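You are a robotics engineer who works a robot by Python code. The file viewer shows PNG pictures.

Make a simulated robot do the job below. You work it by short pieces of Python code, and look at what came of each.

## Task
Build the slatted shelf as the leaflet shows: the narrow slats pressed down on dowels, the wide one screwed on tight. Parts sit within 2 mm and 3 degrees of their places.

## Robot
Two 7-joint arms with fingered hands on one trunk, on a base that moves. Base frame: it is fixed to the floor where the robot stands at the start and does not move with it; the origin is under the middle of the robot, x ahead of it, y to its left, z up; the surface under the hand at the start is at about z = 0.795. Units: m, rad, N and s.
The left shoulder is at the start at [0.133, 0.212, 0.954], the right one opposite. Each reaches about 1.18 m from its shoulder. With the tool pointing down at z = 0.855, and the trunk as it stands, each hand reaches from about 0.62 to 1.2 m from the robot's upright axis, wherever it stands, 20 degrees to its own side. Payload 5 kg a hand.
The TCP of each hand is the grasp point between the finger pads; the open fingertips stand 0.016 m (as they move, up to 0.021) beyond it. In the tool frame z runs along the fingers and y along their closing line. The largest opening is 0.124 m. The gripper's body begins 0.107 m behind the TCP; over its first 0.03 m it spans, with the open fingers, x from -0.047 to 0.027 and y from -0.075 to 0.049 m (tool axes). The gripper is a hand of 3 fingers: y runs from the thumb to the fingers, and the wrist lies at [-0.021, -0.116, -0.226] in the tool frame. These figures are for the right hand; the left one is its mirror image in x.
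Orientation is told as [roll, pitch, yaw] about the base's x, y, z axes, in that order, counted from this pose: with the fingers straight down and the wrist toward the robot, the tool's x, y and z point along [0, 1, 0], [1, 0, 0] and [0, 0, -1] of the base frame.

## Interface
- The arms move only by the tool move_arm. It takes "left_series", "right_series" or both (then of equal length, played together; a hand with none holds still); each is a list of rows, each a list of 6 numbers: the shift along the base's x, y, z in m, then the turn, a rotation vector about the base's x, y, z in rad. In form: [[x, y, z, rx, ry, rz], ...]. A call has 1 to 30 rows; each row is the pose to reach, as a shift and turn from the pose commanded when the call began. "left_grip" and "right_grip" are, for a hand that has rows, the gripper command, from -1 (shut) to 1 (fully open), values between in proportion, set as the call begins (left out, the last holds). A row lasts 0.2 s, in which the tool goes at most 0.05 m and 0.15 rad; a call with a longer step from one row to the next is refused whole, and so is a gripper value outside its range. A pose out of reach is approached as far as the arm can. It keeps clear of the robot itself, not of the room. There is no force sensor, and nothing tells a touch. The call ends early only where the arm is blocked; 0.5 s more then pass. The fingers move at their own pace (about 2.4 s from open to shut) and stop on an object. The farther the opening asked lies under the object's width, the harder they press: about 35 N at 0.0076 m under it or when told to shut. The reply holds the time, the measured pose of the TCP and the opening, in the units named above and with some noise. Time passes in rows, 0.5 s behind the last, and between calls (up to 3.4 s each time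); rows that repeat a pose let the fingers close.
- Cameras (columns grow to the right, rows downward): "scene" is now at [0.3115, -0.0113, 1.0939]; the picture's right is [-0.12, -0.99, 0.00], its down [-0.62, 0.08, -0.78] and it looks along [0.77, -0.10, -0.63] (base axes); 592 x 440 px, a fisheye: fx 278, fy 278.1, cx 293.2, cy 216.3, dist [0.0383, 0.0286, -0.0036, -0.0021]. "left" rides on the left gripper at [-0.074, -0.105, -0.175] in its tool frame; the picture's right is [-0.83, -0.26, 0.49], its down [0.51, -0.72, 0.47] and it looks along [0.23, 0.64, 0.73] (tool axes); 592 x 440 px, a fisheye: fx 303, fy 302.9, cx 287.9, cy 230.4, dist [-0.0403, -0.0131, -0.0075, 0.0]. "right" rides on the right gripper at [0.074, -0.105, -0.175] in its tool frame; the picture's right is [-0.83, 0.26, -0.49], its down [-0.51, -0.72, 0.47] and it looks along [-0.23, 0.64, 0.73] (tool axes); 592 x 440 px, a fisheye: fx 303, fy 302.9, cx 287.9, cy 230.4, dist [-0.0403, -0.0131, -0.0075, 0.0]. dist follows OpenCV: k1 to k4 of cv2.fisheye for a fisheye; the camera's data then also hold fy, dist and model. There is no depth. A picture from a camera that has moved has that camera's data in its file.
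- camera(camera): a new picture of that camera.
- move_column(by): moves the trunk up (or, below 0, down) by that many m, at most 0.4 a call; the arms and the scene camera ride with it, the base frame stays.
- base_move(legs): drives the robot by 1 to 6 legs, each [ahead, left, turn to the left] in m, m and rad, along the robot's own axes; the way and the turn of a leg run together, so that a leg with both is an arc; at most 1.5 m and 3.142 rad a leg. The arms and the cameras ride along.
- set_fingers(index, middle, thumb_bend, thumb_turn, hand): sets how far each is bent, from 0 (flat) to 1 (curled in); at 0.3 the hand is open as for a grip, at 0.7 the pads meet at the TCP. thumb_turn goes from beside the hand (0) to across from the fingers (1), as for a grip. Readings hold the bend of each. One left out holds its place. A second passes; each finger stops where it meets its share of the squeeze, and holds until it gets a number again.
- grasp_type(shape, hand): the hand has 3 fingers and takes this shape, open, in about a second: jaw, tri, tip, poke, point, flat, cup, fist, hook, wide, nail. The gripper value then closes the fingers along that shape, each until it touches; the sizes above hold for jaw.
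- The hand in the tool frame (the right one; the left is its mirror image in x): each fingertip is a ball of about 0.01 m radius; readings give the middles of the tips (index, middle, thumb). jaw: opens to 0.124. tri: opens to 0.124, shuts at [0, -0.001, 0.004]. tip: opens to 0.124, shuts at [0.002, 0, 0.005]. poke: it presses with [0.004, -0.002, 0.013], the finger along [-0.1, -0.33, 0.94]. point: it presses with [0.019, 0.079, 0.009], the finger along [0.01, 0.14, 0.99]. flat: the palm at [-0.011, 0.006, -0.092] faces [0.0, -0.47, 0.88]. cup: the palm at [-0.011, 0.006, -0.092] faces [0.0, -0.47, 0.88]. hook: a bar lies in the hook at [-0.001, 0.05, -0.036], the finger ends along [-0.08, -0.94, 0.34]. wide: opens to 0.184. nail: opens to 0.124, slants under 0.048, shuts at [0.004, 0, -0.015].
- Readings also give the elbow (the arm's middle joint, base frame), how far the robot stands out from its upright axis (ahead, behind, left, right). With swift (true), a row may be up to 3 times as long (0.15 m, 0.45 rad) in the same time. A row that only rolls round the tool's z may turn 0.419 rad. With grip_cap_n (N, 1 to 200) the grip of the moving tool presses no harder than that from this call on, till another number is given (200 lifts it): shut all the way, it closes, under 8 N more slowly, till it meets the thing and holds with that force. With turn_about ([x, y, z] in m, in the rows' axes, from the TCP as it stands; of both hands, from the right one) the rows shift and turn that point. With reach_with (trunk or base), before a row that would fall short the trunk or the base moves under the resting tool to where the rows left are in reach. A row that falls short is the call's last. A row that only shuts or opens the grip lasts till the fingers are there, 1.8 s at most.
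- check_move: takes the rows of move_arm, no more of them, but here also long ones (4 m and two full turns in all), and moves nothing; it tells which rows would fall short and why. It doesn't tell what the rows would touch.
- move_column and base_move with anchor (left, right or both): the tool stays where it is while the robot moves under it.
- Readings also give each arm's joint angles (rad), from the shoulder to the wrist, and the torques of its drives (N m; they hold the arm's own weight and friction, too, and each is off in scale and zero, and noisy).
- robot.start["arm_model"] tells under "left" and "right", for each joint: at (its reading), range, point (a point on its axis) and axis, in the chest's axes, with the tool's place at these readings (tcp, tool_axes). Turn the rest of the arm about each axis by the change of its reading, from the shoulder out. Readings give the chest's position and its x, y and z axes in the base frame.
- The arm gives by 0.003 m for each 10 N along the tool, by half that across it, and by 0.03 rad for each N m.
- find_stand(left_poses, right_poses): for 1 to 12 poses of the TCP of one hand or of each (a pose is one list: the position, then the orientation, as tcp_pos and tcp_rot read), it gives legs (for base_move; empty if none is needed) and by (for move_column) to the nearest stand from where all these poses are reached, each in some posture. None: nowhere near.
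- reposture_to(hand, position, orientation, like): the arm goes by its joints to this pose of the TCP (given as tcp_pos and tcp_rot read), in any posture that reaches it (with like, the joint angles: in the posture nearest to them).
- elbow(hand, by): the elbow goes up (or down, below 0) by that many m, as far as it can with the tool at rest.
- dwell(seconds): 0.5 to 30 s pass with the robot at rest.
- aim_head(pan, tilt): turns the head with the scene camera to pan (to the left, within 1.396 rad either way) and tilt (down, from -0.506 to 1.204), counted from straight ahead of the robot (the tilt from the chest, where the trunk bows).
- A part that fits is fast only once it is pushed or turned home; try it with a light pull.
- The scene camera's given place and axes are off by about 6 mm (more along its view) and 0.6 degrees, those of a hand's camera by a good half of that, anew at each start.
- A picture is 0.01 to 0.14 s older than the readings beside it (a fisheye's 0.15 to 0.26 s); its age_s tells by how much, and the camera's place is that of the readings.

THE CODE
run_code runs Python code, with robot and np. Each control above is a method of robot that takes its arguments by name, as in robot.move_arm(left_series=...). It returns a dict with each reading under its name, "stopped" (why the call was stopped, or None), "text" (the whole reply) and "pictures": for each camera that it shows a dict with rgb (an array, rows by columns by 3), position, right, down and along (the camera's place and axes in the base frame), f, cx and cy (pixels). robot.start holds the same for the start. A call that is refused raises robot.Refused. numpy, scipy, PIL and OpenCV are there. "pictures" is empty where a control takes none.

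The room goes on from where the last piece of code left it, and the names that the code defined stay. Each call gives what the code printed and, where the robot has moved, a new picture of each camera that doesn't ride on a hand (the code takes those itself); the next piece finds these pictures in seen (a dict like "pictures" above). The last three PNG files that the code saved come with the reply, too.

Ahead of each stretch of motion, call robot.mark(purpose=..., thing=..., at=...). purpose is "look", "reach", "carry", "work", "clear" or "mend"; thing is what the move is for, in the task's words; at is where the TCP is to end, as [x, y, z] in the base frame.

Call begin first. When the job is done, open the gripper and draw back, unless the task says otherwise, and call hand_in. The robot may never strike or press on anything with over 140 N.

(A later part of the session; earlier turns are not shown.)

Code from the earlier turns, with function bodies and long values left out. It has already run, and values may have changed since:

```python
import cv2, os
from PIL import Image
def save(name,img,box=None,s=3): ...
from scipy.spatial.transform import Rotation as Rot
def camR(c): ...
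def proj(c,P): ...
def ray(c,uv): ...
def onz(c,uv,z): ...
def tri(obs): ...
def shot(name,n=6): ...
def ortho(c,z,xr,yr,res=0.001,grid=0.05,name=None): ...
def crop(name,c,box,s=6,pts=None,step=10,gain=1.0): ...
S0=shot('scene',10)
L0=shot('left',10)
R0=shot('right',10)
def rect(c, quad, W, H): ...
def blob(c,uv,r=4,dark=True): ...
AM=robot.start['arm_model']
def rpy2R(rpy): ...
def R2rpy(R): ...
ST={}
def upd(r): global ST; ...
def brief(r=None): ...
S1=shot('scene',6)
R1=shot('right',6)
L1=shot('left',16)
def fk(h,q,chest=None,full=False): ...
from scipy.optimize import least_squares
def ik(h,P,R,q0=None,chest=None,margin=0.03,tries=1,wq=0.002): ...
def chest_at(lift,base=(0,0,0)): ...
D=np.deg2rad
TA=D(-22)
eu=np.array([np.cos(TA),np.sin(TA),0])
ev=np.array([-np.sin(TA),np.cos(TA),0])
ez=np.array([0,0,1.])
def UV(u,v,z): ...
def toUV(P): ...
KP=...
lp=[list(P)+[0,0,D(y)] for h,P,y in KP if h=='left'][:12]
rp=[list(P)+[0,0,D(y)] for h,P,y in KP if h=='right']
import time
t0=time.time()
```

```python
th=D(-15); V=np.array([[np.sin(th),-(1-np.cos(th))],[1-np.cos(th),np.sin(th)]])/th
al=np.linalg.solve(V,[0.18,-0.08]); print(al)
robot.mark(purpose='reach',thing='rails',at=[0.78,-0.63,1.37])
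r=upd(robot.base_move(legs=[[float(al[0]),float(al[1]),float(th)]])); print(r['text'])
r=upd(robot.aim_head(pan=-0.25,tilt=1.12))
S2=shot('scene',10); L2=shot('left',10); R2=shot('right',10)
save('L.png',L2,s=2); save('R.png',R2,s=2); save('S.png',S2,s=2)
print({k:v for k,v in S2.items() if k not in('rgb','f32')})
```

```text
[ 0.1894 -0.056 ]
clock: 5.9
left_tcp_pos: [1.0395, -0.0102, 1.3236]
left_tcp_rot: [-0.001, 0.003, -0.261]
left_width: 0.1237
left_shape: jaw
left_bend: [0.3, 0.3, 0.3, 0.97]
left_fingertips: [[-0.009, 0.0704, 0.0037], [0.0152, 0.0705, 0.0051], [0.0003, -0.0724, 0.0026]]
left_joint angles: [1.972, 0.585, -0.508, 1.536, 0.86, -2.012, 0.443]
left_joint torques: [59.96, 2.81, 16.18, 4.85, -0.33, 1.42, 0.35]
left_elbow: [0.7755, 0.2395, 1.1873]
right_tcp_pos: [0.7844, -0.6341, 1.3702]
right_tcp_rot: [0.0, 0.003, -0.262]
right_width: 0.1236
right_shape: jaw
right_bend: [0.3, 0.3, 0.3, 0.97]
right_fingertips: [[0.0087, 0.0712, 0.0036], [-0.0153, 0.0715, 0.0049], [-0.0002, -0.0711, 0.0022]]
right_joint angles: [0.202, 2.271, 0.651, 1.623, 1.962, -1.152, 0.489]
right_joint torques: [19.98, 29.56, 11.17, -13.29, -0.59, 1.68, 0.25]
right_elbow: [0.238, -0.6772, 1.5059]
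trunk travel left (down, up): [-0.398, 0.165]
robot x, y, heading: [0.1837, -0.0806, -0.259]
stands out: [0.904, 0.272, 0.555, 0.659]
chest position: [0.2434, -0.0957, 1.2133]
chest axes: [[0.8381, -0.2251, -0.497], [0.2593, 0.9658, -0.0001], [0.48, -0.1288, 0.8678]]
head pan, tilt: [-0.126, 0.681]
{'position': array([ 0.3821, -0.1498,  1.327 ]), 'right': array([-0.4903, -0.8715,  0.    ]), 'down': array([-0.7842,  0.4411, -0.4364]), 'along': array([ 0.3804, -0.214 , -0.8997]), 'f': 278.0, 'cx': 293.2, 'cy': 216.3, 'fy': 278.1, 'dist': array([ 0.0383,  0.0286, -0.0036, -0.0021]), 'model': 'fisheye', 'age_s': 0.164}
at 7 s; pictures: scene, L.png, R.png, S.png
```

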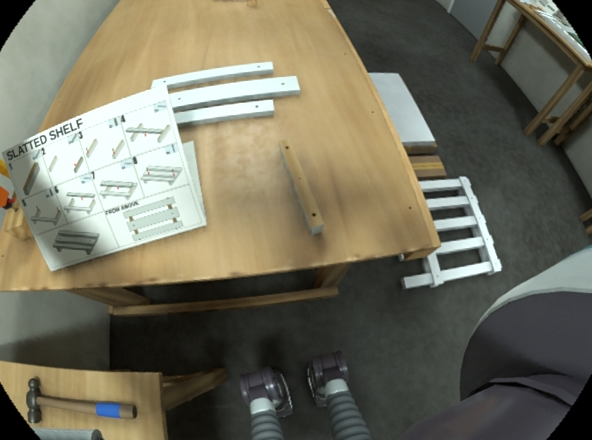

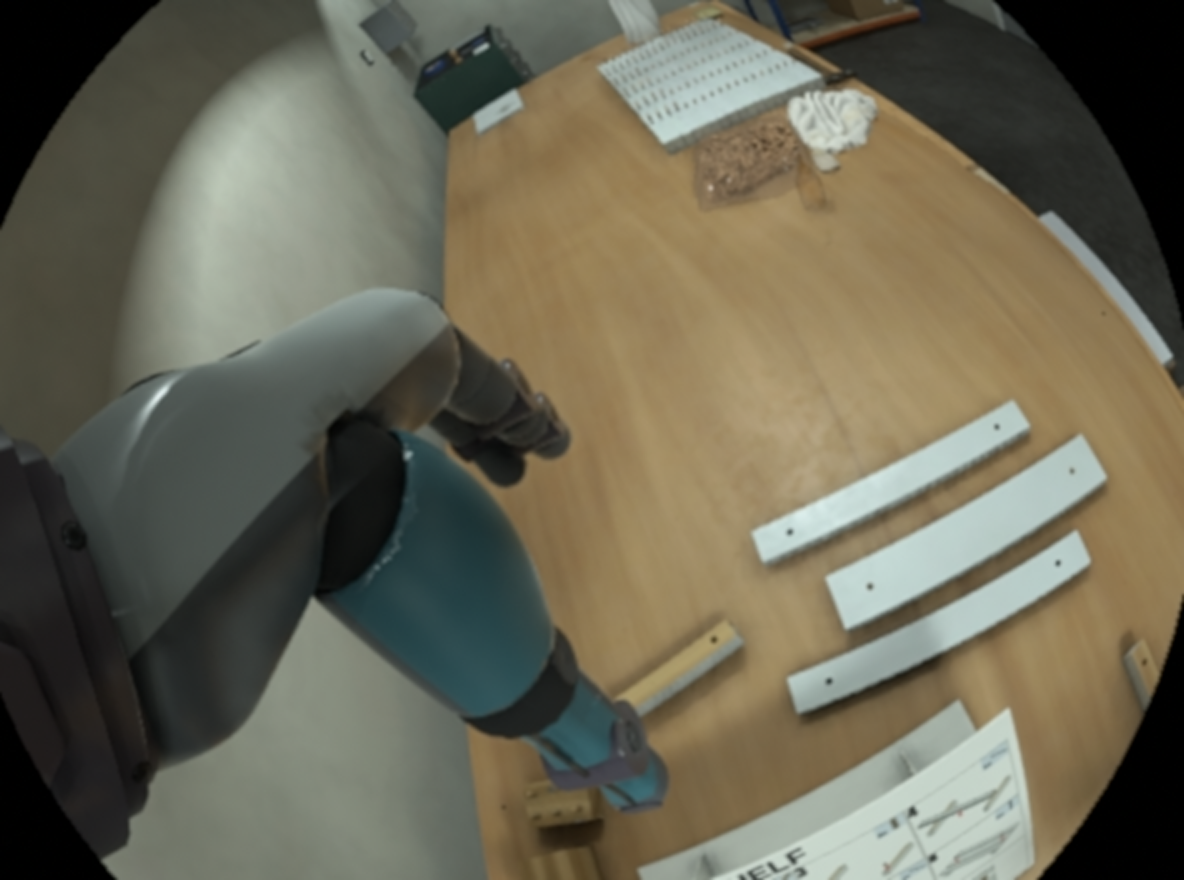

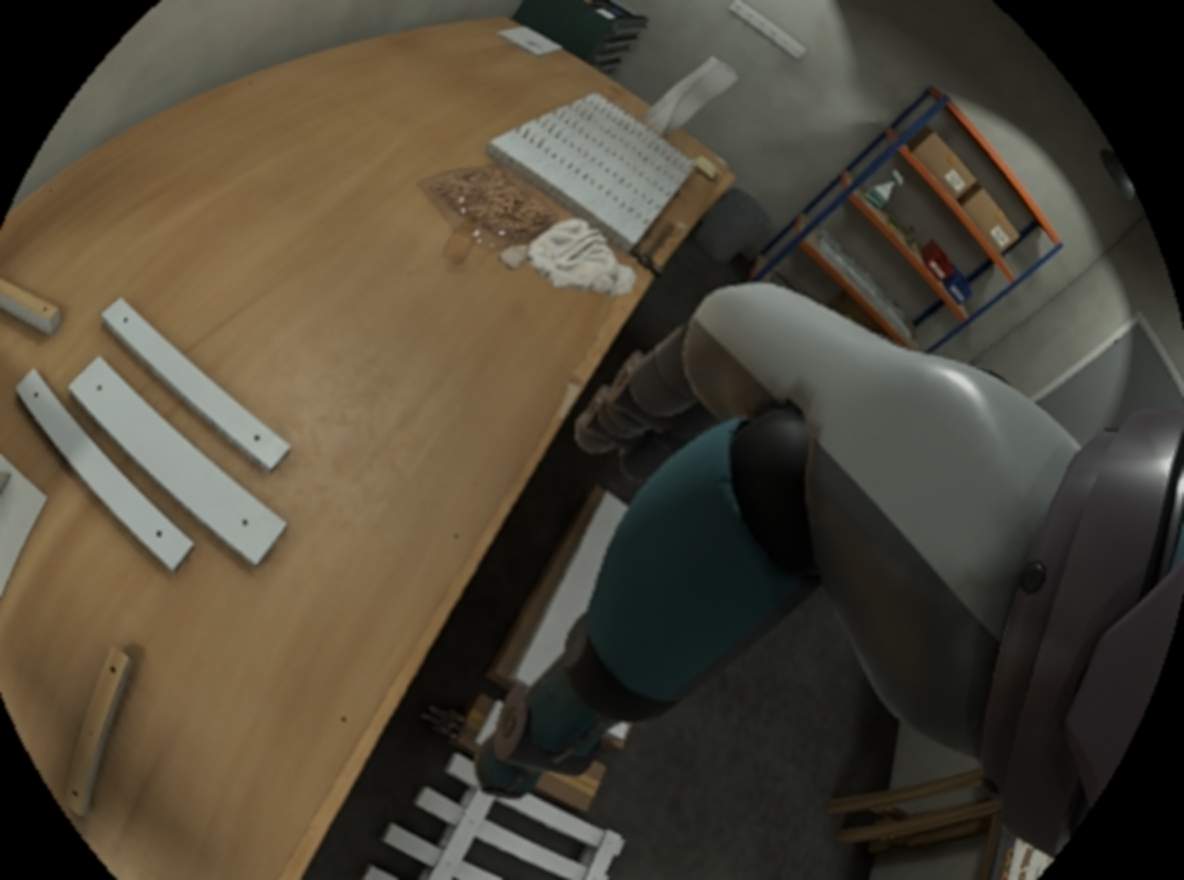

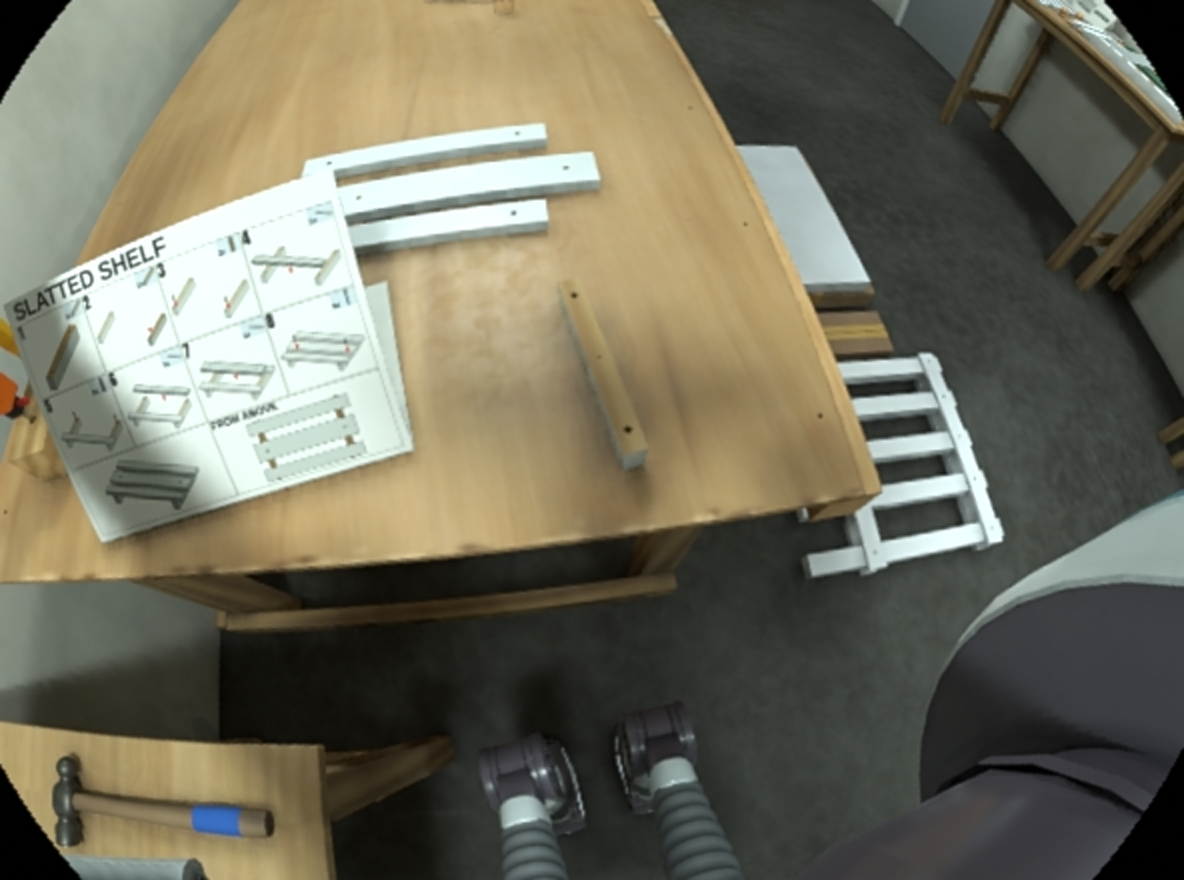

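```python
ps=[robot.camera(camera='left') for i in range(12)]
print(np.std([p['pictures']['left']['position'] for p in ps],0),np.std([p['pictures']['left']['along'] for p in ps],0), np.std([p['left_tcp_pos'] for p in ps],0) if 'left_tcp_pos' in ps[0] else ps[0].keys())
VIEWS={}
for n,c,t in[('S0',S0,'scene'),('S1',S1,'scene'),('S2',S2,'scene'),('L0',L0,'left'),('L1',L1,'left'),('L2',L2,'left'),('R0',R0,'right'),('R1',R1,'right'),('R2',R2,'right')]:
    c['cam']=t; c['name']=n; VIEWS[n]=c
raw={
'r1far':dict(S0=(424,169),R0=(181.6,320),S1=(386,239.5),R1=(163.5,340.5),S2=(287,147.5),R2=(56.3,334.5),L2=(572,331)),
'r1near':dict(S0=(457,226),R0=(117.6,406.4),S1=(397.5,290.7),R1=(121.7,397),S2=(313.7,214.3),R2=(37.7,396.5)),
'r1mid':dict(S0=(439,193.5),R0=(148.8,363.3),S2=(299,178)),
'n1R':dict(S0=(390,141.2),R0=(225.5,239.3),S1=(366,205.7),R1=(196,281),L1=(561.3,183.3),S2=(256.7,106.3),R2=(79.3,266.7),L2=(529,281.3)),
'n1L':dict(R0=(139,133.6),R1=(129.5,195.7),L1=(473.5,203.5),R2=(18,197.3),L2=(414.3,340.3)),
'wR':dict(R0=(281,246.4),R1=(238.7,284),L1=(566,155),S2=(282.7,83.7),R2=(122.3,261),L2=(535.7,235.3)),
'wL':dict(R0=(187.6,144),L0=(489.5,103),R1=(167.7,202.7),L1=(490.3,172.3),S2=(179.3,99),R2=(49.5,193.7),L2=(434.8,293)),
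'n2R':dict(R0=(287.4,201.5),R1=(246.7,246.3),L1=(538.7,132.7),S2=(258.5,66.5),R2=(128.3,218.7),L2=(498.3,213.3)),
'n2L':dict(R0=(205.2,114.5),L0=(449,82),R1=(182.3,172.7),L1=(459.3,149.3),R2=(62.7,160),L2=(394.8,265.8)),
'r2L':dict(R0=(108,63.6),L0=(337.4,147.3),R1=(99.5,125.7),L1=(370.5,209)),
'r2R':dict(R0=(150.8,89.4),L0=(411,110),R1=(136.5,153),L1=(428.5,179.5),R2=(23,154.8),L2=(356.7,319.7)),
'or':dict(L1=(318,297.8),R1=(16,106.3)),
'ye':dict(L1=(318.5,263.7),R1=(37.6,99.8)),
'd1':dict(S1=(475.7,309.5),S2=(410.2,207.7),R2=(171.7,359.3)),
'd2':dict(S1=(456.5,232),S2=(372.5,112),R2=(228,268),R0=(323,371.7),S0=(471,132.3)),
'd3':dict(L1=(316,252.6),L2=(252,403),R1=(64.7,114)),
'd4':dict(S1=(117,236.5),S2=(2.5,256)),
}
OBS=[]
for f,o in raw.items():
    for v,uv in o.items():
        try:
            b=blob(VIEWS[v],uv,3)
            if np.linalg.norm(b-uv)<1.6: OBS.append((v,f,b))
            else: print('skip',f,v,b,uv)
        except Exception as e: print('err',f,v)
CAL={k:np.zeros(6) for k in('scene','left','right')}
def corr(c,d=None,e=None):
    d=CAL[c['cam']] if d is None else d
    if e is not None: d=d+e
    R=camR(c); U,_,Vt=np.linalg.svd(R); R=U@Vt
    R2=R@Rot.from_rotvec(d[3:]).as_matrix(); o=dict(c)
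    o['position']=c['position']+R@d[:3]; o['right'],o['down'],o['along']=R2.T
    return o
PTS={}; VE={}
def ba(sp=0.0006,sr=0.0015,spx=0.2,verbose=True):
    global PTS,VE
    from scipy.sparse import lil_matrix
    cnt={}
    for v,f,b in OBS: cnt[f]=cnt.get(f,0)+1
    obs=[o for o in OBS if cnt[o[1]]>1]
    fs=sorted({o[1] for o in obs}); vs=sorted({o[0] for o in obs}); cs=['scene','left','right']
    X0=[tri([(corr(VIEWS[v]),b) for v,g,b in obs if g==f])[0] for f in fs]
    x0=np.r_[np.concatenate([CAL[k] for k in cs]),np.zeros(6*len(vs)),np.ravel(X0)]
    byv={v:([fs.index(o[1]) for o in obs if o[0]==v],np.array([o[2] for o in obs if o[0]==v])) for v in vs}
    pri=np.r_[[.004,.004,.007,.008,.008,.008],[.0025,.0025,.004,.005,.005,.005],[.0025,.0025,.004,.005,.005,.005]]
    def f(x,det=False):
        cal=x[:18].reshape(3,6); ve=x[18:18+6*len(vs)].reshape(-1,6); X=x[18+6*len(vs):].reshape(-1,3); out=[]
        for i,v in enumerate(vs):
            c=corr(VIEWS[v],cal[cs.index(VIEWS[v]['cam'])],ve[i]); out.append((proj(c,X[byv[v][0]])-byv[v][1]).ravel()/spx)
        if det: return out
        return np.r_[np.concatenate(out),x[:18]/pri,(ve/np.array([sp]*3+[sr]*3)).ravel()]
    s=least_squares(f,x0,loss='soft_l1',f_scale=2,x_scale=0.001,max_nfev=30)
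    x=s.x; cov=np.linalg.inv(s.jac.T@s.jac); sd=np.sqrt(np.diag(cov))
    for i,k in enumerate(cs): CAL[k]=x[6*i:6*i+6]
    VE={v:x[18+6*i:24+6*i] for i,v in enumerate(vs)}
    PTS.update({f_:x[18+6*len(vs)+3*i:21+6*len(vs)+3*i] for i,f_ in enumerate(fs)})
    if verbose:
        for i,k in enumerate(cs): print(k,CAL[k]*1000,'+-',np.round(sd[6*i:6*i+6]*1000,1))
        for v,o in zip(vs,f(x,True)): print(v,len(o)//2,'rms %.2f max %.2f'%(np.sqrt(np.mean(o**2))*spx,np.abs(o).max()*spx),np.round(VE[v]*1000,1))
ba()
for k,v in PTS.items(): print(k,v,toUV(v))
for a,b in[('n1L','n1R'),('n2L','n2R'),('wL','wR'),('r1far','r1near'),('r2L','r2R')]: print(a,b,np.linalg.norm(PTS[a]-PTS[b]))
```

```text
[0. 0. 0.] [0. 0. 0.] dict_keys(['stopped', 'text', 'taken', 'pictures'])
skip ye R1 [ 33.2  100.02] (37.6, 99.8)
scene [ 5.7014 -0.4144  6.336   0.7064  0.6894  2.8299] +- [2.4 2.1 2.6 2.9 3.1 3.1]
left [-1.2095  0.3548  7.6214  0.4284  9.2788 -7.3141] +- [2.  1.8 3.  2.3 3.5 2.4]
right [  0.5049   0.0815  -2.0753 -10.1494   2.6373  -4.2718] +- [1.8 1.8 2.4 3.1 2.2 2.2]
L0 4 rms 0.07 max 0.11 [ 0.1 -0.2 -0.2  0.7  0.8 -0.4]
L1 10 rms 0.10 max 0.22 [-0.   0.1 -0.1 -0.5  0.6  0.4]
L2 9 rms 0.07 max 0.12 [-0.1  0.1  0.4 -0.2 -0.7 -0.5]
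R0 12 rms 7.66 max 27.95 [-0.5 -0.1  0.3  1.5  1.  -2.1]
R1 12 rms 0.11 max 0.39 [-0.2  0.3  0.1 -0.5 -1.   0.3]
R2 11 rms 18.96 max 68.80 [ 0.7 -0.2 -0.4 -1.8  0.2  1.2]
S0 5 rms 19.84 max 60.29 [-0.3 -0.7 -0.4 -0.4  1.8  0.8]
S1 6 rms 0.41 max 1.18 [ 0.9  0.1  0.1 -1.2  0.7  1.4]
S2 10 rms 3.59 max 14.60 [-0.4  0.6  0.3  1.7 -2.9 -2.6]
d1 [ 0.5775 -0.6819  0.6102] [ 0.7909 -0.4159  0.6102]
d2 [ 0.9591 -0.8315  0.6023] [ 1.2008 -0.4116  0.6023]
d3 [1.185  0.3735 0.7878] [0.9588 0.7903 0.7878]
d4 [0.8923 0.481  0.8031] [0.6471 0.7802 0.8031]
n1L [ 1.052  -0.0655  0.8098] [0.9999 0.3334 0.8098]
n1R [ 0.9364 -0.3523  0.8113] [1.0001 0.0241 0.8113]
n2L [ 1.2257 -0.1512  0.8093] [1.1931 0.3189 0.8093]
n2R [ 1.1122 -0.4387  0.8115] [1.1956 0.0099 0.8115]
or [0.9444 0.3523 1.0169] [0.7437 0.6804 1.0169]
r1far [ 0.7487 -0.3431  0.8336] [ 0.8227 -0.0377  0.8336]
r1mid [ 0.6613 -0.3251  0.8334] [ 0.7349 -0.0536  0.8334]
r1near [ 0.5727 -0.3072  0.8352] [ 0.6461 -0.0703  0.8352]
r2L [1.1927 0.1814 0.8299] [1.0379 0.615  0.8299]
r2R [1.179  0.0023 0.8308] [1.0923 0.4439 0.8308]
wL [ 1.101  -0.1721  0.8106] [1.0853 0.2529 0.8106]
wR [ 0.9904 -0.4609  0.8116] [ 1.0909 -0.0564  0.8116]
n1L n1R 0.30927451825382146
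n2L n2R 0.3090662426945591
wL wR 0.3092839581892938
r1far r1near 0.1795732030084565
r2L r2R 0.17962320313864327
at 7 s; pictures: none, as the robot has not moved
```

```python
print(np.abs(ps[0]['pictures']['left']['rgb'].astype(float)-ps[1]['pictures']['left']['rgb']).mean())
dd=[o for o in OBS if o[1][0]=='d']
OBS=[o for o in OBS if o[1][0]!='d']
cl=[]
for v,f,b in dd:
    P=onz(corr(VIEWS[v]),b,0.795); 
    for i,Q in enumerate(cl):
        if np.linalg.norm(P-Q)<0.025: break
    else: cl.append(P); i=len(cl)-1
    OBS.append((v,'dot%d'%i,b)); print(v,f,P,i)
PTS={}
ba()
for k,v in PTS.items(): print(k,v,toUV(v))
for a,b in[('n1L','n1R'),('n2L','n2R'),('wL','wR'),('r1far','r1near'),('r2L','r2R')]: print(a,b,np.linalg.norm(PTS[a]-PTS[b]))
```

```text
3.7936245904995904
S1 d1 [ 0.4968 -0.519   0.795 ] 0
S2 d1 [ 0.4946 -0.5215  0.795 ] 0
R2 d1 [ 0.7825 -0.6363  0.795 ] 1
S1 d2 [ 0.7797 -0.6298  0.795 ] 1
S2 d2 [ 0.7789 -0.6348  0.795 ] 1
R2 d2 [ 1.0705 -0.7501  0.795 ] 2
R0 d2 [ 0.7816 -0.6375  0.795 ] 1
S0 d2 [ 1.0599 -0.7376  0.795 ] 2
L1 d3 [1.1817 0.3721 0.795 ] 3
L2 d3 [1.1821 0.3692 0.795 ] 3
R1 d3 [1.1793 0.365  0.795 ] 3
S1 d4 [0.9031 0.4906 0.795 ] 4
S2 d4 [0.9001 0.4866 0.795 ] 4
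scene [ 1.0353  1.6304  1.5664  1.5374  3.5548 -2.9415] +- [2.  2.  2.2 2.7 2.4 2.6]
left [-1.4897  0.7873  4.7952 -0.5927  4.9221 -7.013 ] +- [2.  1.8 2.6 2.2 3.  2.2]
right [ 1.3405  1.7765 -2.2744 -5.8372 -1.5387 -3.1336] +- [1.8 1.8 2.1 2.7 2.  2.1]
L0 4 rms 0.05 max 0.10 [-0.1 -0.2 -0.1  1.1 -0.  -0.2]
L1 10 rms 0.09 max 0.24 [-0.   0.1 -0.2 -0.3  1.   0.3]
L2 9 rms 0.08 max 0.12 [ 0.   0.2  0.4 -0.8 -0.5 -0.6]
R0 12 rms 0.09 max 0.24 [-0.3 -0.4  0.2  1.2 -0.1 -0.6]
R1 12 rms 0.09 max 0.38 [ 0.1  0.4 -0.2 -0.9 -0.6  0.3]
R2 11 rms 0.07 max 0.14 [ 0.3  0.1 -0.  -0.7  0.5  0. ]
S0 5 rms 0.19 max 0.53 [-0.  -0.2  0.1 -0.1  0.  -0. ]
S1 6 rms 0.08 max 0.16 [ 0.1  0.1  0.1  0.2  0.4 -0.2]
S2 10 rms 0.08 max 0.16 [-0.1  0.1 -0.1 -0.  -0.3  0.1]
dot0 [ 0.4946 -0.5199  0.7965] [ 0.6534 -0.2968  0.7965]
dot1 [ 0.7831 -0.635   0.7941] [ 0.964  -0.2954  0.7941]
dot2 [ 1.0713 -0.7476  0.7952] [ 1.2733 -0.2918  0.7952]
dot3 [1.1825 0.3762 0.7924] [0.9555 0.7918 0.7924]
dot4 [0.8922 0.4882 0.7981] [0.6443 0.7869 0.7981]
n1L [ 1.051  -0.0626  0.812 ] [0.9979 0.3357 0.812 ]
n1R [ 0.9361 -0.3497  0.8125] [0.9989 0.0264 0.8125]
n2L [ 1.2249 -0.1479  0.8114] [1.1911 0.3217 0.8114]
n2R [ 1.1123 -0.4358  0.8121] [1.1946 0.0126 0.8121]
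or [0.9422 0.3538 1.0205] [0.741  0.681  1.0205]
r1far [ 0.7484 -0.3412  0.8344] [ 0.8217 -0.036   0.8344]
r1mid [ 0.661  -0.3233  0.8337] [ 0.7339 -0.0522  0.8337]
r1near [ 0.5722 -0.306   0.8349] [ 0.6452 -0.0693  0.8349]
r2L [1.1907 0.1843 0.8338] [1.035  0.6169 0.8338]
r2R [1.1777 0.0054 0.8336] [1.0899 0.4462 0.8336]
wL [ 1.1005 -0.1691  0.8119] [1.0837 0.2554 0.8119]
wR [ 0.9904 -0.4584  0.812 ] [ 1.09  -0.054  0.812]
n1L n1R 0.3092254343407676
n2L n2R 0.30914262728210434
wL wR 0.3094646958271409
r1far r1near 0.1796815234125964
r2L r2R 0.17936777889058786
at 7 s; pictures: none, as the robot has not moved
```

```python
def cv_(n): 
    c=VIEWS[n] if isinstance(n,str) else n
    return corr(c,None,VE.get(c.get('name')))
def planeview(c,O,ex,ey,xr,yr,res=0.0005,grid=0.01,gain=1.0,raw=False):
    xs=np.arange(xr[0],xr[1],res); ys=np.arange(yr[1],yr[0],-res); X,Y=np.meshgrid(xs,ys)
    uv=proj(c,np.asarray(O)+X[...,None]*ex+Y[...,None]*ey).astype(np.float32)
    im=cv2.remap(c['f32'],uv[...,0],uv[...,1],cv2.INTER_CUBIC)
    if raw: return im,xs,ys
    im=np.clip(im*gain,0,255).astype(np.uint8)
    if grid:
        for x in np.arange(np.ceil(xr[0]/grid)*grid,xr[1],grid):
            for y in np.arange(np.ceil(yr[0]/grid)*grid,yr[1],grid):
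                cv2.circle(im,(int(round((x-xr[0])/res)),int(round((yr[1]-y)/res))),2 if (abs(x)<1e-9 or abs(y)<1e-9) else 1,(255,0,0) if (abs(x)<1e-9 or abs(y)<1e-9) else (0,0,255),-1)
    return im
def frame(a,b):
    ex=(b-a); ex[2]=0; ex/=np.linalg.norm(ex); return (a+b)/2,ex,np.cross(ez,ex)
def stack(name,ims,ax=0): Image.fromarray(np.concatenate(ims,ax)).save(name)
ims=[]
for a,b in[('n1L','n1R'),('wL','wR'),('n2L','n2R')]:
    O,ex,ey=frame(PTS[a],PTS[b])
    for v in('L2','R0'): ims.append(planeview(cv_(v),O,ex,ey,(-.22,.22),(-.05,.05),res=0.0004,gain=1.1))
stack('a.png',ims)
ims=[]
for a,b,vs in[('r1near','r1far',('R0','S2')),('r2L','r2R',('L1','R1'))]:
    O,ex,ey=frame(PTS[a],PTS[b])
    for v in vs: ims.append(planeview(cv_(v),O,ex,ey,(-.14,.14),(-.03,.03),res=0.00025,gain=1.3))
stack('b.png',ims)
def edges(c,O,ex,ey,xr,yr,axis):
    im,xs,ys=planeview(c,O,ex,ey,xr,yr,res=0.0001,raw=True)
    pr=im.mean(1-axis) if axis==0 else im.mean(0)
    t=ys if axis==0 else xs
    g=np.linalg.norm(np.gradient(cv2.GaussianBlur(pr,(1,0),0,sigmaY=4) if False else pr,axis=0),axis=1); g=np.convolve(g,np.ones(11)/11,'same'); g[:6]=0; g[-6:]=0
    i=g.argmax(); m=(g>0.6*g[i])&(np.abs(t-t[i])<0.002); return (t[m]*(g[m]-0.6*g[i])).sum()/(g[m]-0.6*g[i]).sum()
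for a,b,w in[('n1L','n1R',.0225),('wL','wR',.035),('n2L','n2R',.0225)]:
    O,ex,ey=frame(PTS[a],PTS[b])
    for v in('L2','R1','R2'):
        c=cv_(v); print(a,v,np.round([edges(c,O,ex,ey,(-.21,-.18),(-.012,.012),1),edges(c,O,ex,ey,(.18,.21),(-.012,.012),1)]+[edges(c,O,ex,ey,xr,yr,0) for xr in[(-.17,-.12),(.12,.17)] for yr in[(w-.006,w+.006),(-w-.005,-w+.005)]],4))
```

```text
n1L L2 [-0.1998  0.1999  0.0231 -0.0238  0.0231 -0.024 ]
n1L R1 [-0.1996  0.1997  0.023  -0.0229  0.0232 -0.0227]
n1L R2 [-0.1994  0.2001  0.023  -0.0242  0.0231 -0.0237]
wL L2 [-0.1998  0.2004  0.0356 -0.0359  0.0355 -0.0367]
wL R1 [-0.1999  0.2001  0.0356 -0.0356  0.0353 -0.0356]
wL R2 [-0.2002  0.2001  0.0355 -0.0362  0.0355 -0.0359]
n2L L2 [-0.1997  0.2     0.023  -0.0231  0.0231 -0.023 ]
n2L R1 [-0.1998  0.1996  0.0227 -0.0234  0.0232 -0.0228]
n2L R2 [-0.2002  0.1994  0.0227 -0.0235  0.0231 -0.0225]
at 7 s; pictures: a.png, b.png
```

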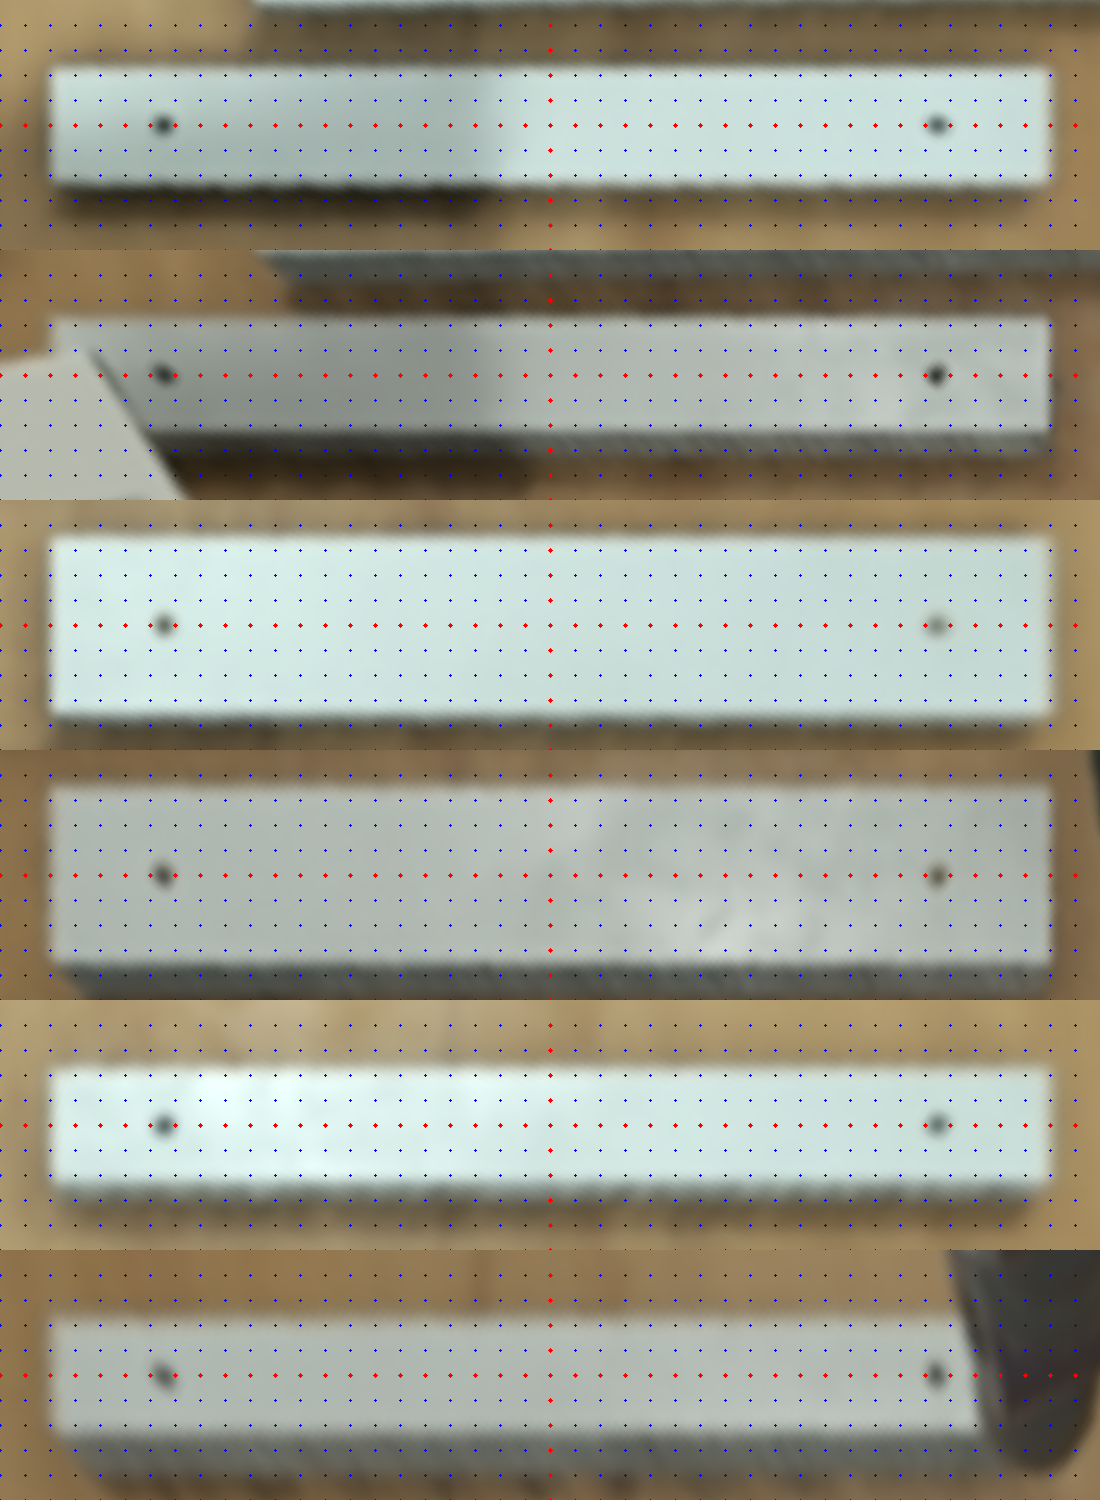

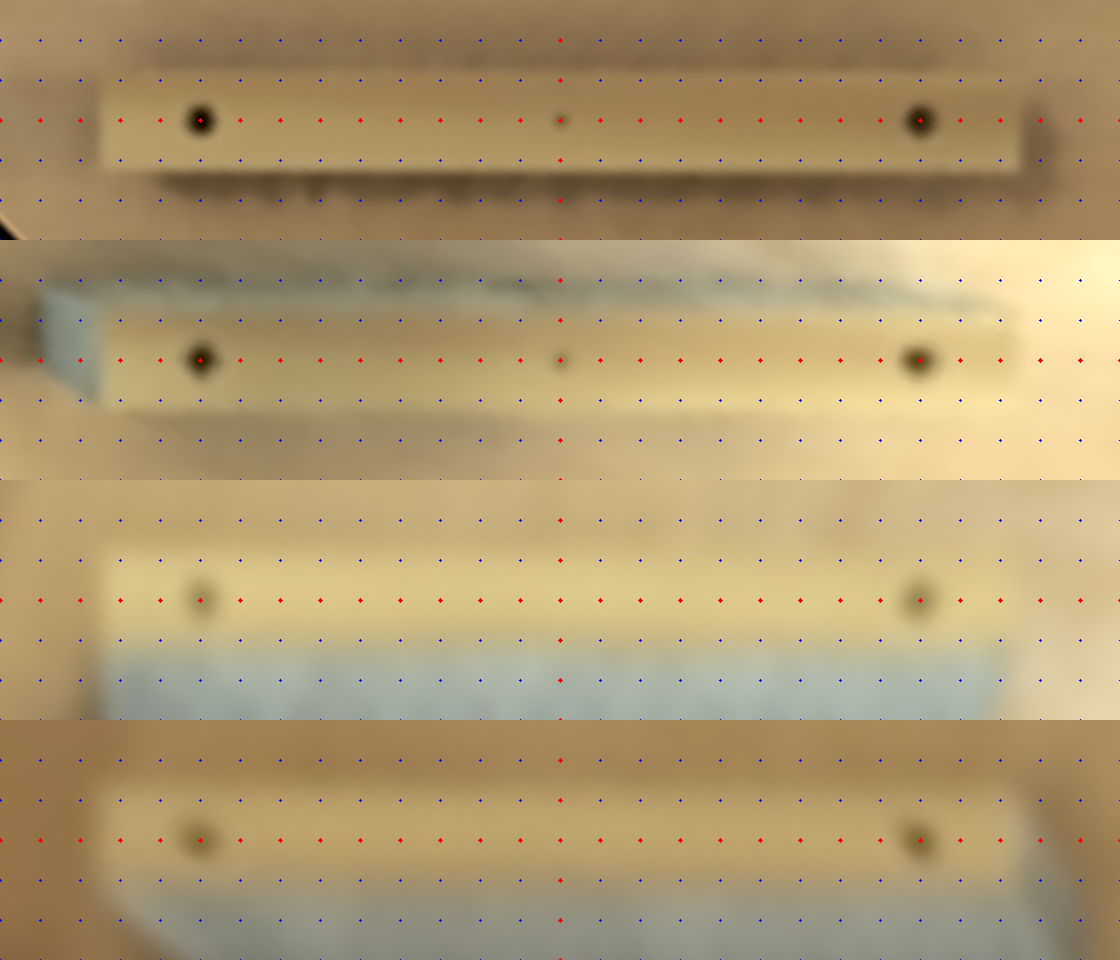

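```python
from scipy.interpolate import PchipInterpolator, CubicSpline
from scipy.spatial.transform import RotationSpline, Slerp
def meas(h): return np.array(ST[h+'_tcp_pos']),rpy2R(ST[h+'_tcp_rot'])
CMD={h:meas(h) for h in('left','right')}
def Y(yaw,roll=0,pitch=0): return rpy2R([D(roll),D(pitch),D(yaw)])
def G(w): return float(np.clip(2*w/0.124-1,-1,1))
def dense(start,wps,vmax,wmax):
    Ps=[np.array(start[0])]+[np.array(w[0],float) for w in wps]; Rs=[start[1]]+[w[1] for w in wps]
    seg=[max(np.linalg.norm(Ps[i+1]-Ps[i])/vmax,Rot.from_matrix(Rs[i+1]@Rs[i].T).magnitude()/wmax,1e-3) for i in range(len(wps))]
    t=np.r_[0,np.cumsum(seg)]; tt=np.linspace(0,t[-1],400)
    P=PchipInterpolator(t,np.array(Ps))(tt) if len(Ps)>2 else Ps[0]+(Ps[1]-Ps[0])*(tt/t[-1])[:,None]
    R=Slerp(t,Rot.from_matrix(np.array(Rs)))(np.clip(tt,0,t[-1]))
    c=np.r_[0,np.cumsum(np.maximum(np.maximum(np.linalg.norm(np.diff(P,axis=0),axis=1)/vmax,(R[1:]*R[:-1].inv()).magnitude()/wmax),1e-9))]
    return P,R,c
def profile(n,ease=True):
    w=np.ones(n)
    if ease and n>=3:
        w[0]=0.55; w[-1]=0.35
        if n>=6: w[-2]=0.7; w[1]=0.9
    return np.cumsum(w)/w.sum(),w.sum()
def plan(paths,vmax=0.046,wmax=0.135,n=None,ease=True):
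    dn={h:dense(CMD[h],w,vmax,wmax) for h,w in paths.items()}
    L=max(d[2][-1] for d in dn.values())
    if n is None:
        n=1
        while profile(n,ease)[1]<L: n+=1
    s=profile(n,ease)[0]; out={}
    for h,(P,R,c) in dn.items():
        cc=np.clip(s*c[-1],0,c[-1]); Pi=np.stack([np.interp(cc,c,P[:,k]) for k in range(3)],1); Ri=Slerp(c,R)(cc).as_matrix()
        out[h]=list(zip(Pi,Ri))
    return out
def rows(h,poses):
    P0,R0_=CMD[h]; return [[float(x) for x in np.r_[P-P0,Rot.from_matrix(R@R0_.T).as_rotvec()]] for P,R in poses]
def check(pl):
    print(robot.check_move(**{h+'_series':rows(h,p[:30]) for h,p in pl.items()})['text'])
def run(pl,grip=None,quiet=False,**kw):
    n=len(next(iter(pl.values()))); i=0
    while i<n:
        j=min(n,i+30) if n-i<=30 or n-i>40 else i+(n-i)//2
        a={h+'_series':rows(h,p[i:j]) for h,p in pl.items()}
        if i==0 and grip:
            for h,g in grip.items(): a[h+'_grip']=g
        r=upd(robot.move_arm(**a,**kw))
        if r['stopped']:
            print('STOPPED',r['stopped']); 
            for h in pl: CMD[h]=meas(h)
            break
        for h,p in pl.items(): CMD[h]=p[j-1]
        i=j
    if not quiet: rep(pl.keys())
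    return r
def rep(hs=('left','right')):
    for h in hs:
        P,R=meas(h); print(h,'t',ST['clock'],'uv',toUV(P),'rpy',np.round(np.rad2deg(ST[h+'_tcp_rot']),2),'err mm',np.round((toUV(P-CMD[h][0]))*1000,1),'mrad',np.round(1000*toUV(Rot.from_matrix(R@CMD[h][1].T).as_rotvec()),1),'w',ST[h+'_width'],'\n   q',np.array(ST[h+'_joint angles']),'elbow uv',toUV(ST[h+'_elbow']),'tq',np.array(ST[h+'_joint torques']))
def go(grip=None,vmax=0.046,wmax=0.135,n=None,ease=True,hold=0,quiet=False,kw={},**paths):
    pl=plan(paths,vmax,wmax,n,ease)
    for h in pl: pl[h]=pl[h]+[pl[h][-1]]*hold
    return run(pl,grip,quiet,**kw)
def grip(cap=None,n=1,**g):
    kw={} if cap is None else dict(grip_cap_n=cap)
    return run({h:[CMD[h]]*n for h in g},g,**kw)
def mark(p,t,at): robot.mark(purpose=p,thing=t,at=[round(float(x),4) for x in at])
NV=[3]
def look(*cams,n=8):
    out=[]
    for k in cams:
        c=shot(k,n); c['cam']=k; c['name']=k[0].upper()+str(NV[0]); c['st']=dict(ST); VIEWS[c['name']]=c; out.append(c)
    NV[0]+=1; print([c['name'] for c in out])
    return out if len(out)>1 else out[0]
# obstacles
LF=[np.array(p) for p in([0.972,0.266,1.014],[0.883,-0.148,1.014],[0.682,-0.105,0.797],[0.760,0.304,0.797])]
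a,b=np.meshgrid(np.linspace(0,1,44),np.linspace(0,1,30)); a=a.ravel()[:,None]; b=b.ravel()[:,None]
OB={'leaflet':(LF[0]*(1-a)+LF[1]*a)*(1-b)+(LF[3]*(1-a)+LF[2]*a)*b}
OB['orange']=np.array([UV(.741+du,.681+dv,z) for du in(-.023,0,.023) for dv in(-.023,0,.023) for z in np.arange(.88,1.025,.01)])
OB['yellow']=np.array([UV(.824+.016*np.cos(t),.697+.016*np.sin(t),z) for t in np.arange(0,6.28,.8) for z in np.arange(.87,.996,.01)])
OB['wall']=np.array([UV(u,.845,z) for u in np.arange(.2,1.3,.02) for z in np.arange(.8,1.6,.02)])
def segd(Q,a,b):
    t=np.clip((Q-a)@(b-a)/max((b-a)@(b-a),1e-12),0,1); return np.linalg.norm(Q-a-t[:,None]*(b-a),axis=1).min()
def caps(h,q):
    P,R,pts,ax=fk(h,q,full=True); s=1 if h=='right' else -1; T=lambda x,y,z:P+R@np.array([s*x,y,z])
    return {'fore':(pts[3],pts[5],.055),'hand':(T(-.021,-.116,-.226),T(-.01,-.025,-.115),.05),'cam':(T(.074,-.105,-.175),T(.074,-.105,-.175),.03),'thumb':(T(0,-.045,-.1),T(0,-.045,0),.02),'fing':(T(0,.04,-.1),T(0,.045,0),.03),'upper':(pts[1],pts[3],.08)}
def clear(h,q,skip=()):
    res=[(segd(Q,a,b)-r,k,o) for k,(a,b,r) in caps(h,q).items() for o,Q in OB.items() if o not in skip]
    return min(res)
def sim(pl,step=2,skip=()):
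    for h,p in pl.items():
        q=np.array(ST[h+'_joint angles']); out=[]
        for P,R in p[step-1::step]+[p[-1]]:
            q,e=ik(h,P,R,q,margin=0.0,wq=0.001); d,k,o=clear(h,q,skip); out.append('%s%.0f %s/%s'%('!%.0f '%(e*1e3) if e>1.5e-3 else '',d*1000,k,o[:2]))
        print(h,out,'\n  q',q,'elbow',toUV(fk(h,q,full=True)[2][3]))
def yawof(d): return np.rad2deg(np.arctan2(d[1],d[0]))
r1c=(PTS['r1far']+PTS['r1near'])/2; r1y=yawof(PTS['r1far']-PTS['r1near'])+90
r2c=(PTS['r2L']+PTS['r2R'])/2; r2y=yawof(PTS['r2L']-PTS['r2R'])-90
print(r1c,r1y,r2c,r2y)
def atz(P,z): return np.array([P[0],P[1],z])
pl=plan(dict(left=[(atz(r2c,1.12)-[.01,.01,0],Y(r2y)),(atz(r2c,.93),Y(r2y))],right=[(atz(r1c,1.02)+[0,-.03,0],Y(r1y-15)),(atz(r1c,.89),Y(r1y))]))
print(len(pl['left'])); check(pl); sim(pl)
```

```text
[ 0.6603 -0.3236  0.8346] 78.69264962050528 [1.1842 0.0949 0.8337] -4.161223479635112
15
every row is in reach
left fingertips at the last pose, as now bent (base frame): [[1.255, 0.08, 0.926], [1.256, 0.105, 0.925], [1.113, 0.1, 0.928]]
right fingertips at the last pose, as now bent (base frame): [[0.666, -0.252, 0.885], [0.691, -0.256, 0.884], [0.647, -0.394, 0.887]]
left ['146 upper/or', '132 upper/or', '120 upper/or', '111 upper/or', '110 fore/or', '78 fore/le', '41 fore/le', '33 fore/le'] 
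  q [ 1.4445  0.7142 -0.5326  1.3751  0.6651 -1.3849  0.4323] elbow [0.5311 0.5505 1.003 ]
right ['520 fing/le', '435 fing/le', '355 fing/le', '289 fing/le', '236 fing/le', '187 fing/le', '154 fing/le', '149 fing/le'] 
  q [-0.6216  2.2102  0.838   2.2027  2.0588 -0.5817 -0.8021] elbow [ 0.6361 -0.5357  1.3092]
at 7 s; pictures: scene
```

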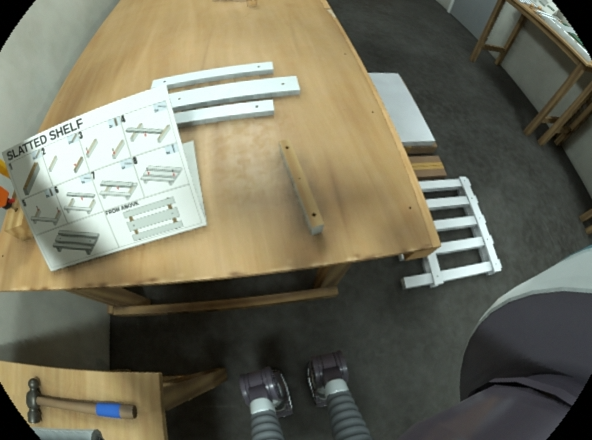

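```python
def ik_el(h,P,R,zel,q0=None,margin=0.05):
    rng=np.array(AM[h]['range']); lo=rng[:,0]+margin; hi=rng[:,1]-margin
    qs=np.clip(np.array(q0 if q0 is not None else ST[h+'_joint angles'],float),lo+1e-3,hi-1e-3)
    def f(q):
        p,r,pts,_=fk(h,q,full=True); return np.r_[p-P,0.3*Rot.from_matrix(r@R.T).as_rotvec(),0.03*(pts[3][2]-zel)]
    s=least_squares(f,qs,bounds=(lo,hi),max_nfev=100); return s.x,np.linalg.norm(s.fun[:6])
for nm,P,yw in[('rail2',atz(r2c,.822),r2y),('rail2 hover',atz(r2c,.95),r2y),('blk',UV(.935,.69,.85),35),('place',UV(.84,.06,.822),68),('holeRn',UV(.75,-.25,.86),-45),('holeLn',UV(.75,.06,.86),-22)]:
    q=None
    for zel in(1.15,1.25,1.33,1.4):
        q,e=ik_el('left',P,Y(yw),zel,q); print(nm,zel,np.round(q,2),'%.1f'%(e*1e3),toUV(fk('left',q,full=True)[2][3]),clear('left',q))
```

```text
rail2 1.15 [ 1.93  0.91 -1.66  1.32  1.05 -0.84  0.84] 0.0 [0.5243 0.6069 1.15  ] (np.float64(0.008838924973227004), 'fore', 'leaflet')
rail2 1.25 [ 2.29  0.81 -2.28  1.32  1.26 -0.59  1.  ] 0.0 [0.5573 0.5828 1.25  ] (np.float64(0.034667656444853735), 'fore', 'leaflet')
rail2 1.33 [ 2.4   0.73 -2.52  1.32  1.36 -0.48  1.06] 0.0 [0.5764 0.5589 1.2885] (np.float64(0.04324085272972431), 'fore', 'leaflet')
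rail2 1.4 [ 2.4   0.73 -2.52  1.32  1.36 -0.48  1.06] 0.1 [0.5763 0.5589 1.2885] (np.float64(0.043260806677950465), 'fore', 'leaflet')
rail2 hover 1.15 [ 1.89  0.94 -1.31  1.38  1.04 -1.12  0.69] 0.0 [0.5142 0.6137 1.15  ] (np.float64(0.09835715783595975), 'fore', 'leaflet')
rail2 hover 1.25 [ 2.28  0.92 -1.93  1.38  1.26 -0.89  0.81] 0.0 [0.5194 0.6111 1.25  ] (np.float64(0.12665269785451952), 'fore', 'leaflet')
rail2 hover 1.33 [ 2.54  0.81 -2.39  1.38  1.47 -0.68  0.88] 0.0 [0.5356 0.5813 1.33  ] (np.float64(0.141350687813541), 'fore', 'leaflet')
rail2 hover 1.4 [ 2.6   0.76 -2.52  1.38  1.54 -0.61  0.88] 0.0 [0.5428 0.5667 1.3528] (np.float64(0.14423214569109313), 'fore', 'leaflet')
blk 1.15 [ 1.84  1.15 -1.5   1.48  0.84 -1.22  1.37] 0.0 [0.421 0.661 1.15 ] (np.float64(0.014514737485665528), 'fore', 'leaflet')
blk 1.25 [ 2.37  1.08 -2.25  1.48  1.03 -1.01  1.54] 0.0 [0.4494 0.65   1.25  ] (np.float64(0.018308165213859057), 'hand', 'yellow')
blk 1.33 [ 2.52  1.   -2.52  1.48  1.12 -0.91  1.61] 0.0 [0.4686 0.6342 1.2919] (np.float64(0.01831850683940596), 'hand', 'yellow')
blk 1.4 [ 2.52  1.   -2.52  1.48  1.12 -0.91  1.61] 0.0 [0.4686 0.6341 1.2919] (np.float64(0.018337475763067157), 'hand', 'yellow')
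place 1.15 [ 2.02  0.26 -1.82  1.75  1.34 -1.96  2.95] 1.2 [0.7088 0.3586 1.1604] (np.float64(0.060591524448927986), 'fing', 'leaflet')
place 1.25 [ 2.02  0.26 -1.82  1.75  1.34 -1.96  2.95] 1.2 [0.7089 0.3585 1.1606] (np.float64(0.06060188563882091), 'fing', 'leaflet')
place 1.33 [ 2.02  0.26 -1.82  1.75  1.34 -1.96  2.95] 1.2 [0.7089 0.3584 1.1607] (np.float64(0.06061024079636208), 'fing', 'leaflet')
place 1.4 [ 2.03  0.25 -1.83  1.75  1.34 -1.95  2.95] 1.6 [0.7093 0.3578 1.1634] (np.float64(0.06066138928951932), 'fing', 'leaflet')
holeRn 1.15 [ 1.99  0.02 -1.75  1.95  0.76 -1.38  1.54] 0.0 [0.7289 0.2463 1.15  ] (np.float64(0.11098331040700558), 'upper', 'leaflet')
holeRn 1.25 [ 2.22 -0.04 -1.93  1.95  0.86 -1.2   1.72] 0.0 [0.7306 0.2186 1.25  ] (np.float64(0.19294372376701907), 'upper', 'leaflet')
holeRn 1.33 [ 2.4  -0.13 -2.06  1.95  0.92 -1.03  1.87] 0.0 [0.7145 0.1789 1.33  ] (np.float64(0.2706132315607724), 'fore', 'leaflet')
holeRn 1.4 [ 2.58 -0.24 -2.19  1.95  0.96 -0.85  2.03] 0.0 [0.6815 0.1255 1.4   ] (np.float64(0.3260911483964803), 'fore', 'leaflet')
holeLn 1.15 [ 1.98  0.64 -1.77  2.35  0.66 -1.5   1.68] 0.0 [0.6199 0.5194 1.15  ] (np.float64(0.08527287564758025), 'hand', 'leaflet')
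holeLn 1.25 [ 2.24  0.56 -2.04  2.35  0.72 -1.34  1.88] 0.0 [0.6415 0.4926 1.25  ] (np.float64(0.08527287563466031), 'hand', 'leaflet')
holeLn 1.33 [ 2.43  0.46 -2.24  2.35  0.74 -1.2   2.04] 0.0 [0.6514 0.4504 1.33  ] (np.float64(0.0852728754678236), 'hand', 'leaflet')
holeLn 1.4 [ 2.59  0.32 -2.4   2.35  0.73 -1.06  2.22] 0.0 [0.6529 0.3928 1.4   ] (np.float64(0.08527287564372439), 'hand', 'leaflet')
at 7 s; pictures: none, as the robot has not moved
```

```python
mark('reach','first rail',atz(r1c,.823))
r=go(right=[(atz(r1c,1.02)+[0,-.03,0],Y(r1y-15)),(atz(r1c,.885),Y(r1y))],grip=dict(right=G(.06)))
print(ST['right_fingertips'],ST['chest position'])
S,R=look('scene','right'); save('R.png',R,s=2); save('S.png',S,s=2)
c=cv_(R); print({k:proj(c,PTS[k]) for k in('r1far','r1mid','r1near')})
```

```text
right t 10.8 uv [ 0.7339 -0.0541  0.8845] rpy [-0.06 -0.06 78.67] err mm [ 0.4 -1.5 -0.5] mrad [ 1.2 -0.8 -0.4] w 0.0594 
   q [-0.616  2.22   0.817  2.203  2.061 -0.562 -0.81 ] elbow uv [ 0.6386 -0.5353  1.3113] tq [23.62  8.38 11.79  0.01  0.84  1.09  0.15]
[[0.0079, 0.0383, 0.0049], [-0.0152, 0.0402, 0.0055], [-0.0007, -0.0399, 0.0029]] [0.2437, -0.0959, 1.2133]
['S3', 'R3']
{'r1far': array([341.4838, 343.4936]), 'r1mid': array([261.8017, 304.9495]), 'r1near': array([168.8141, 252.4213])}
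at 11 s; pictures: scene, R.png, S.png
```

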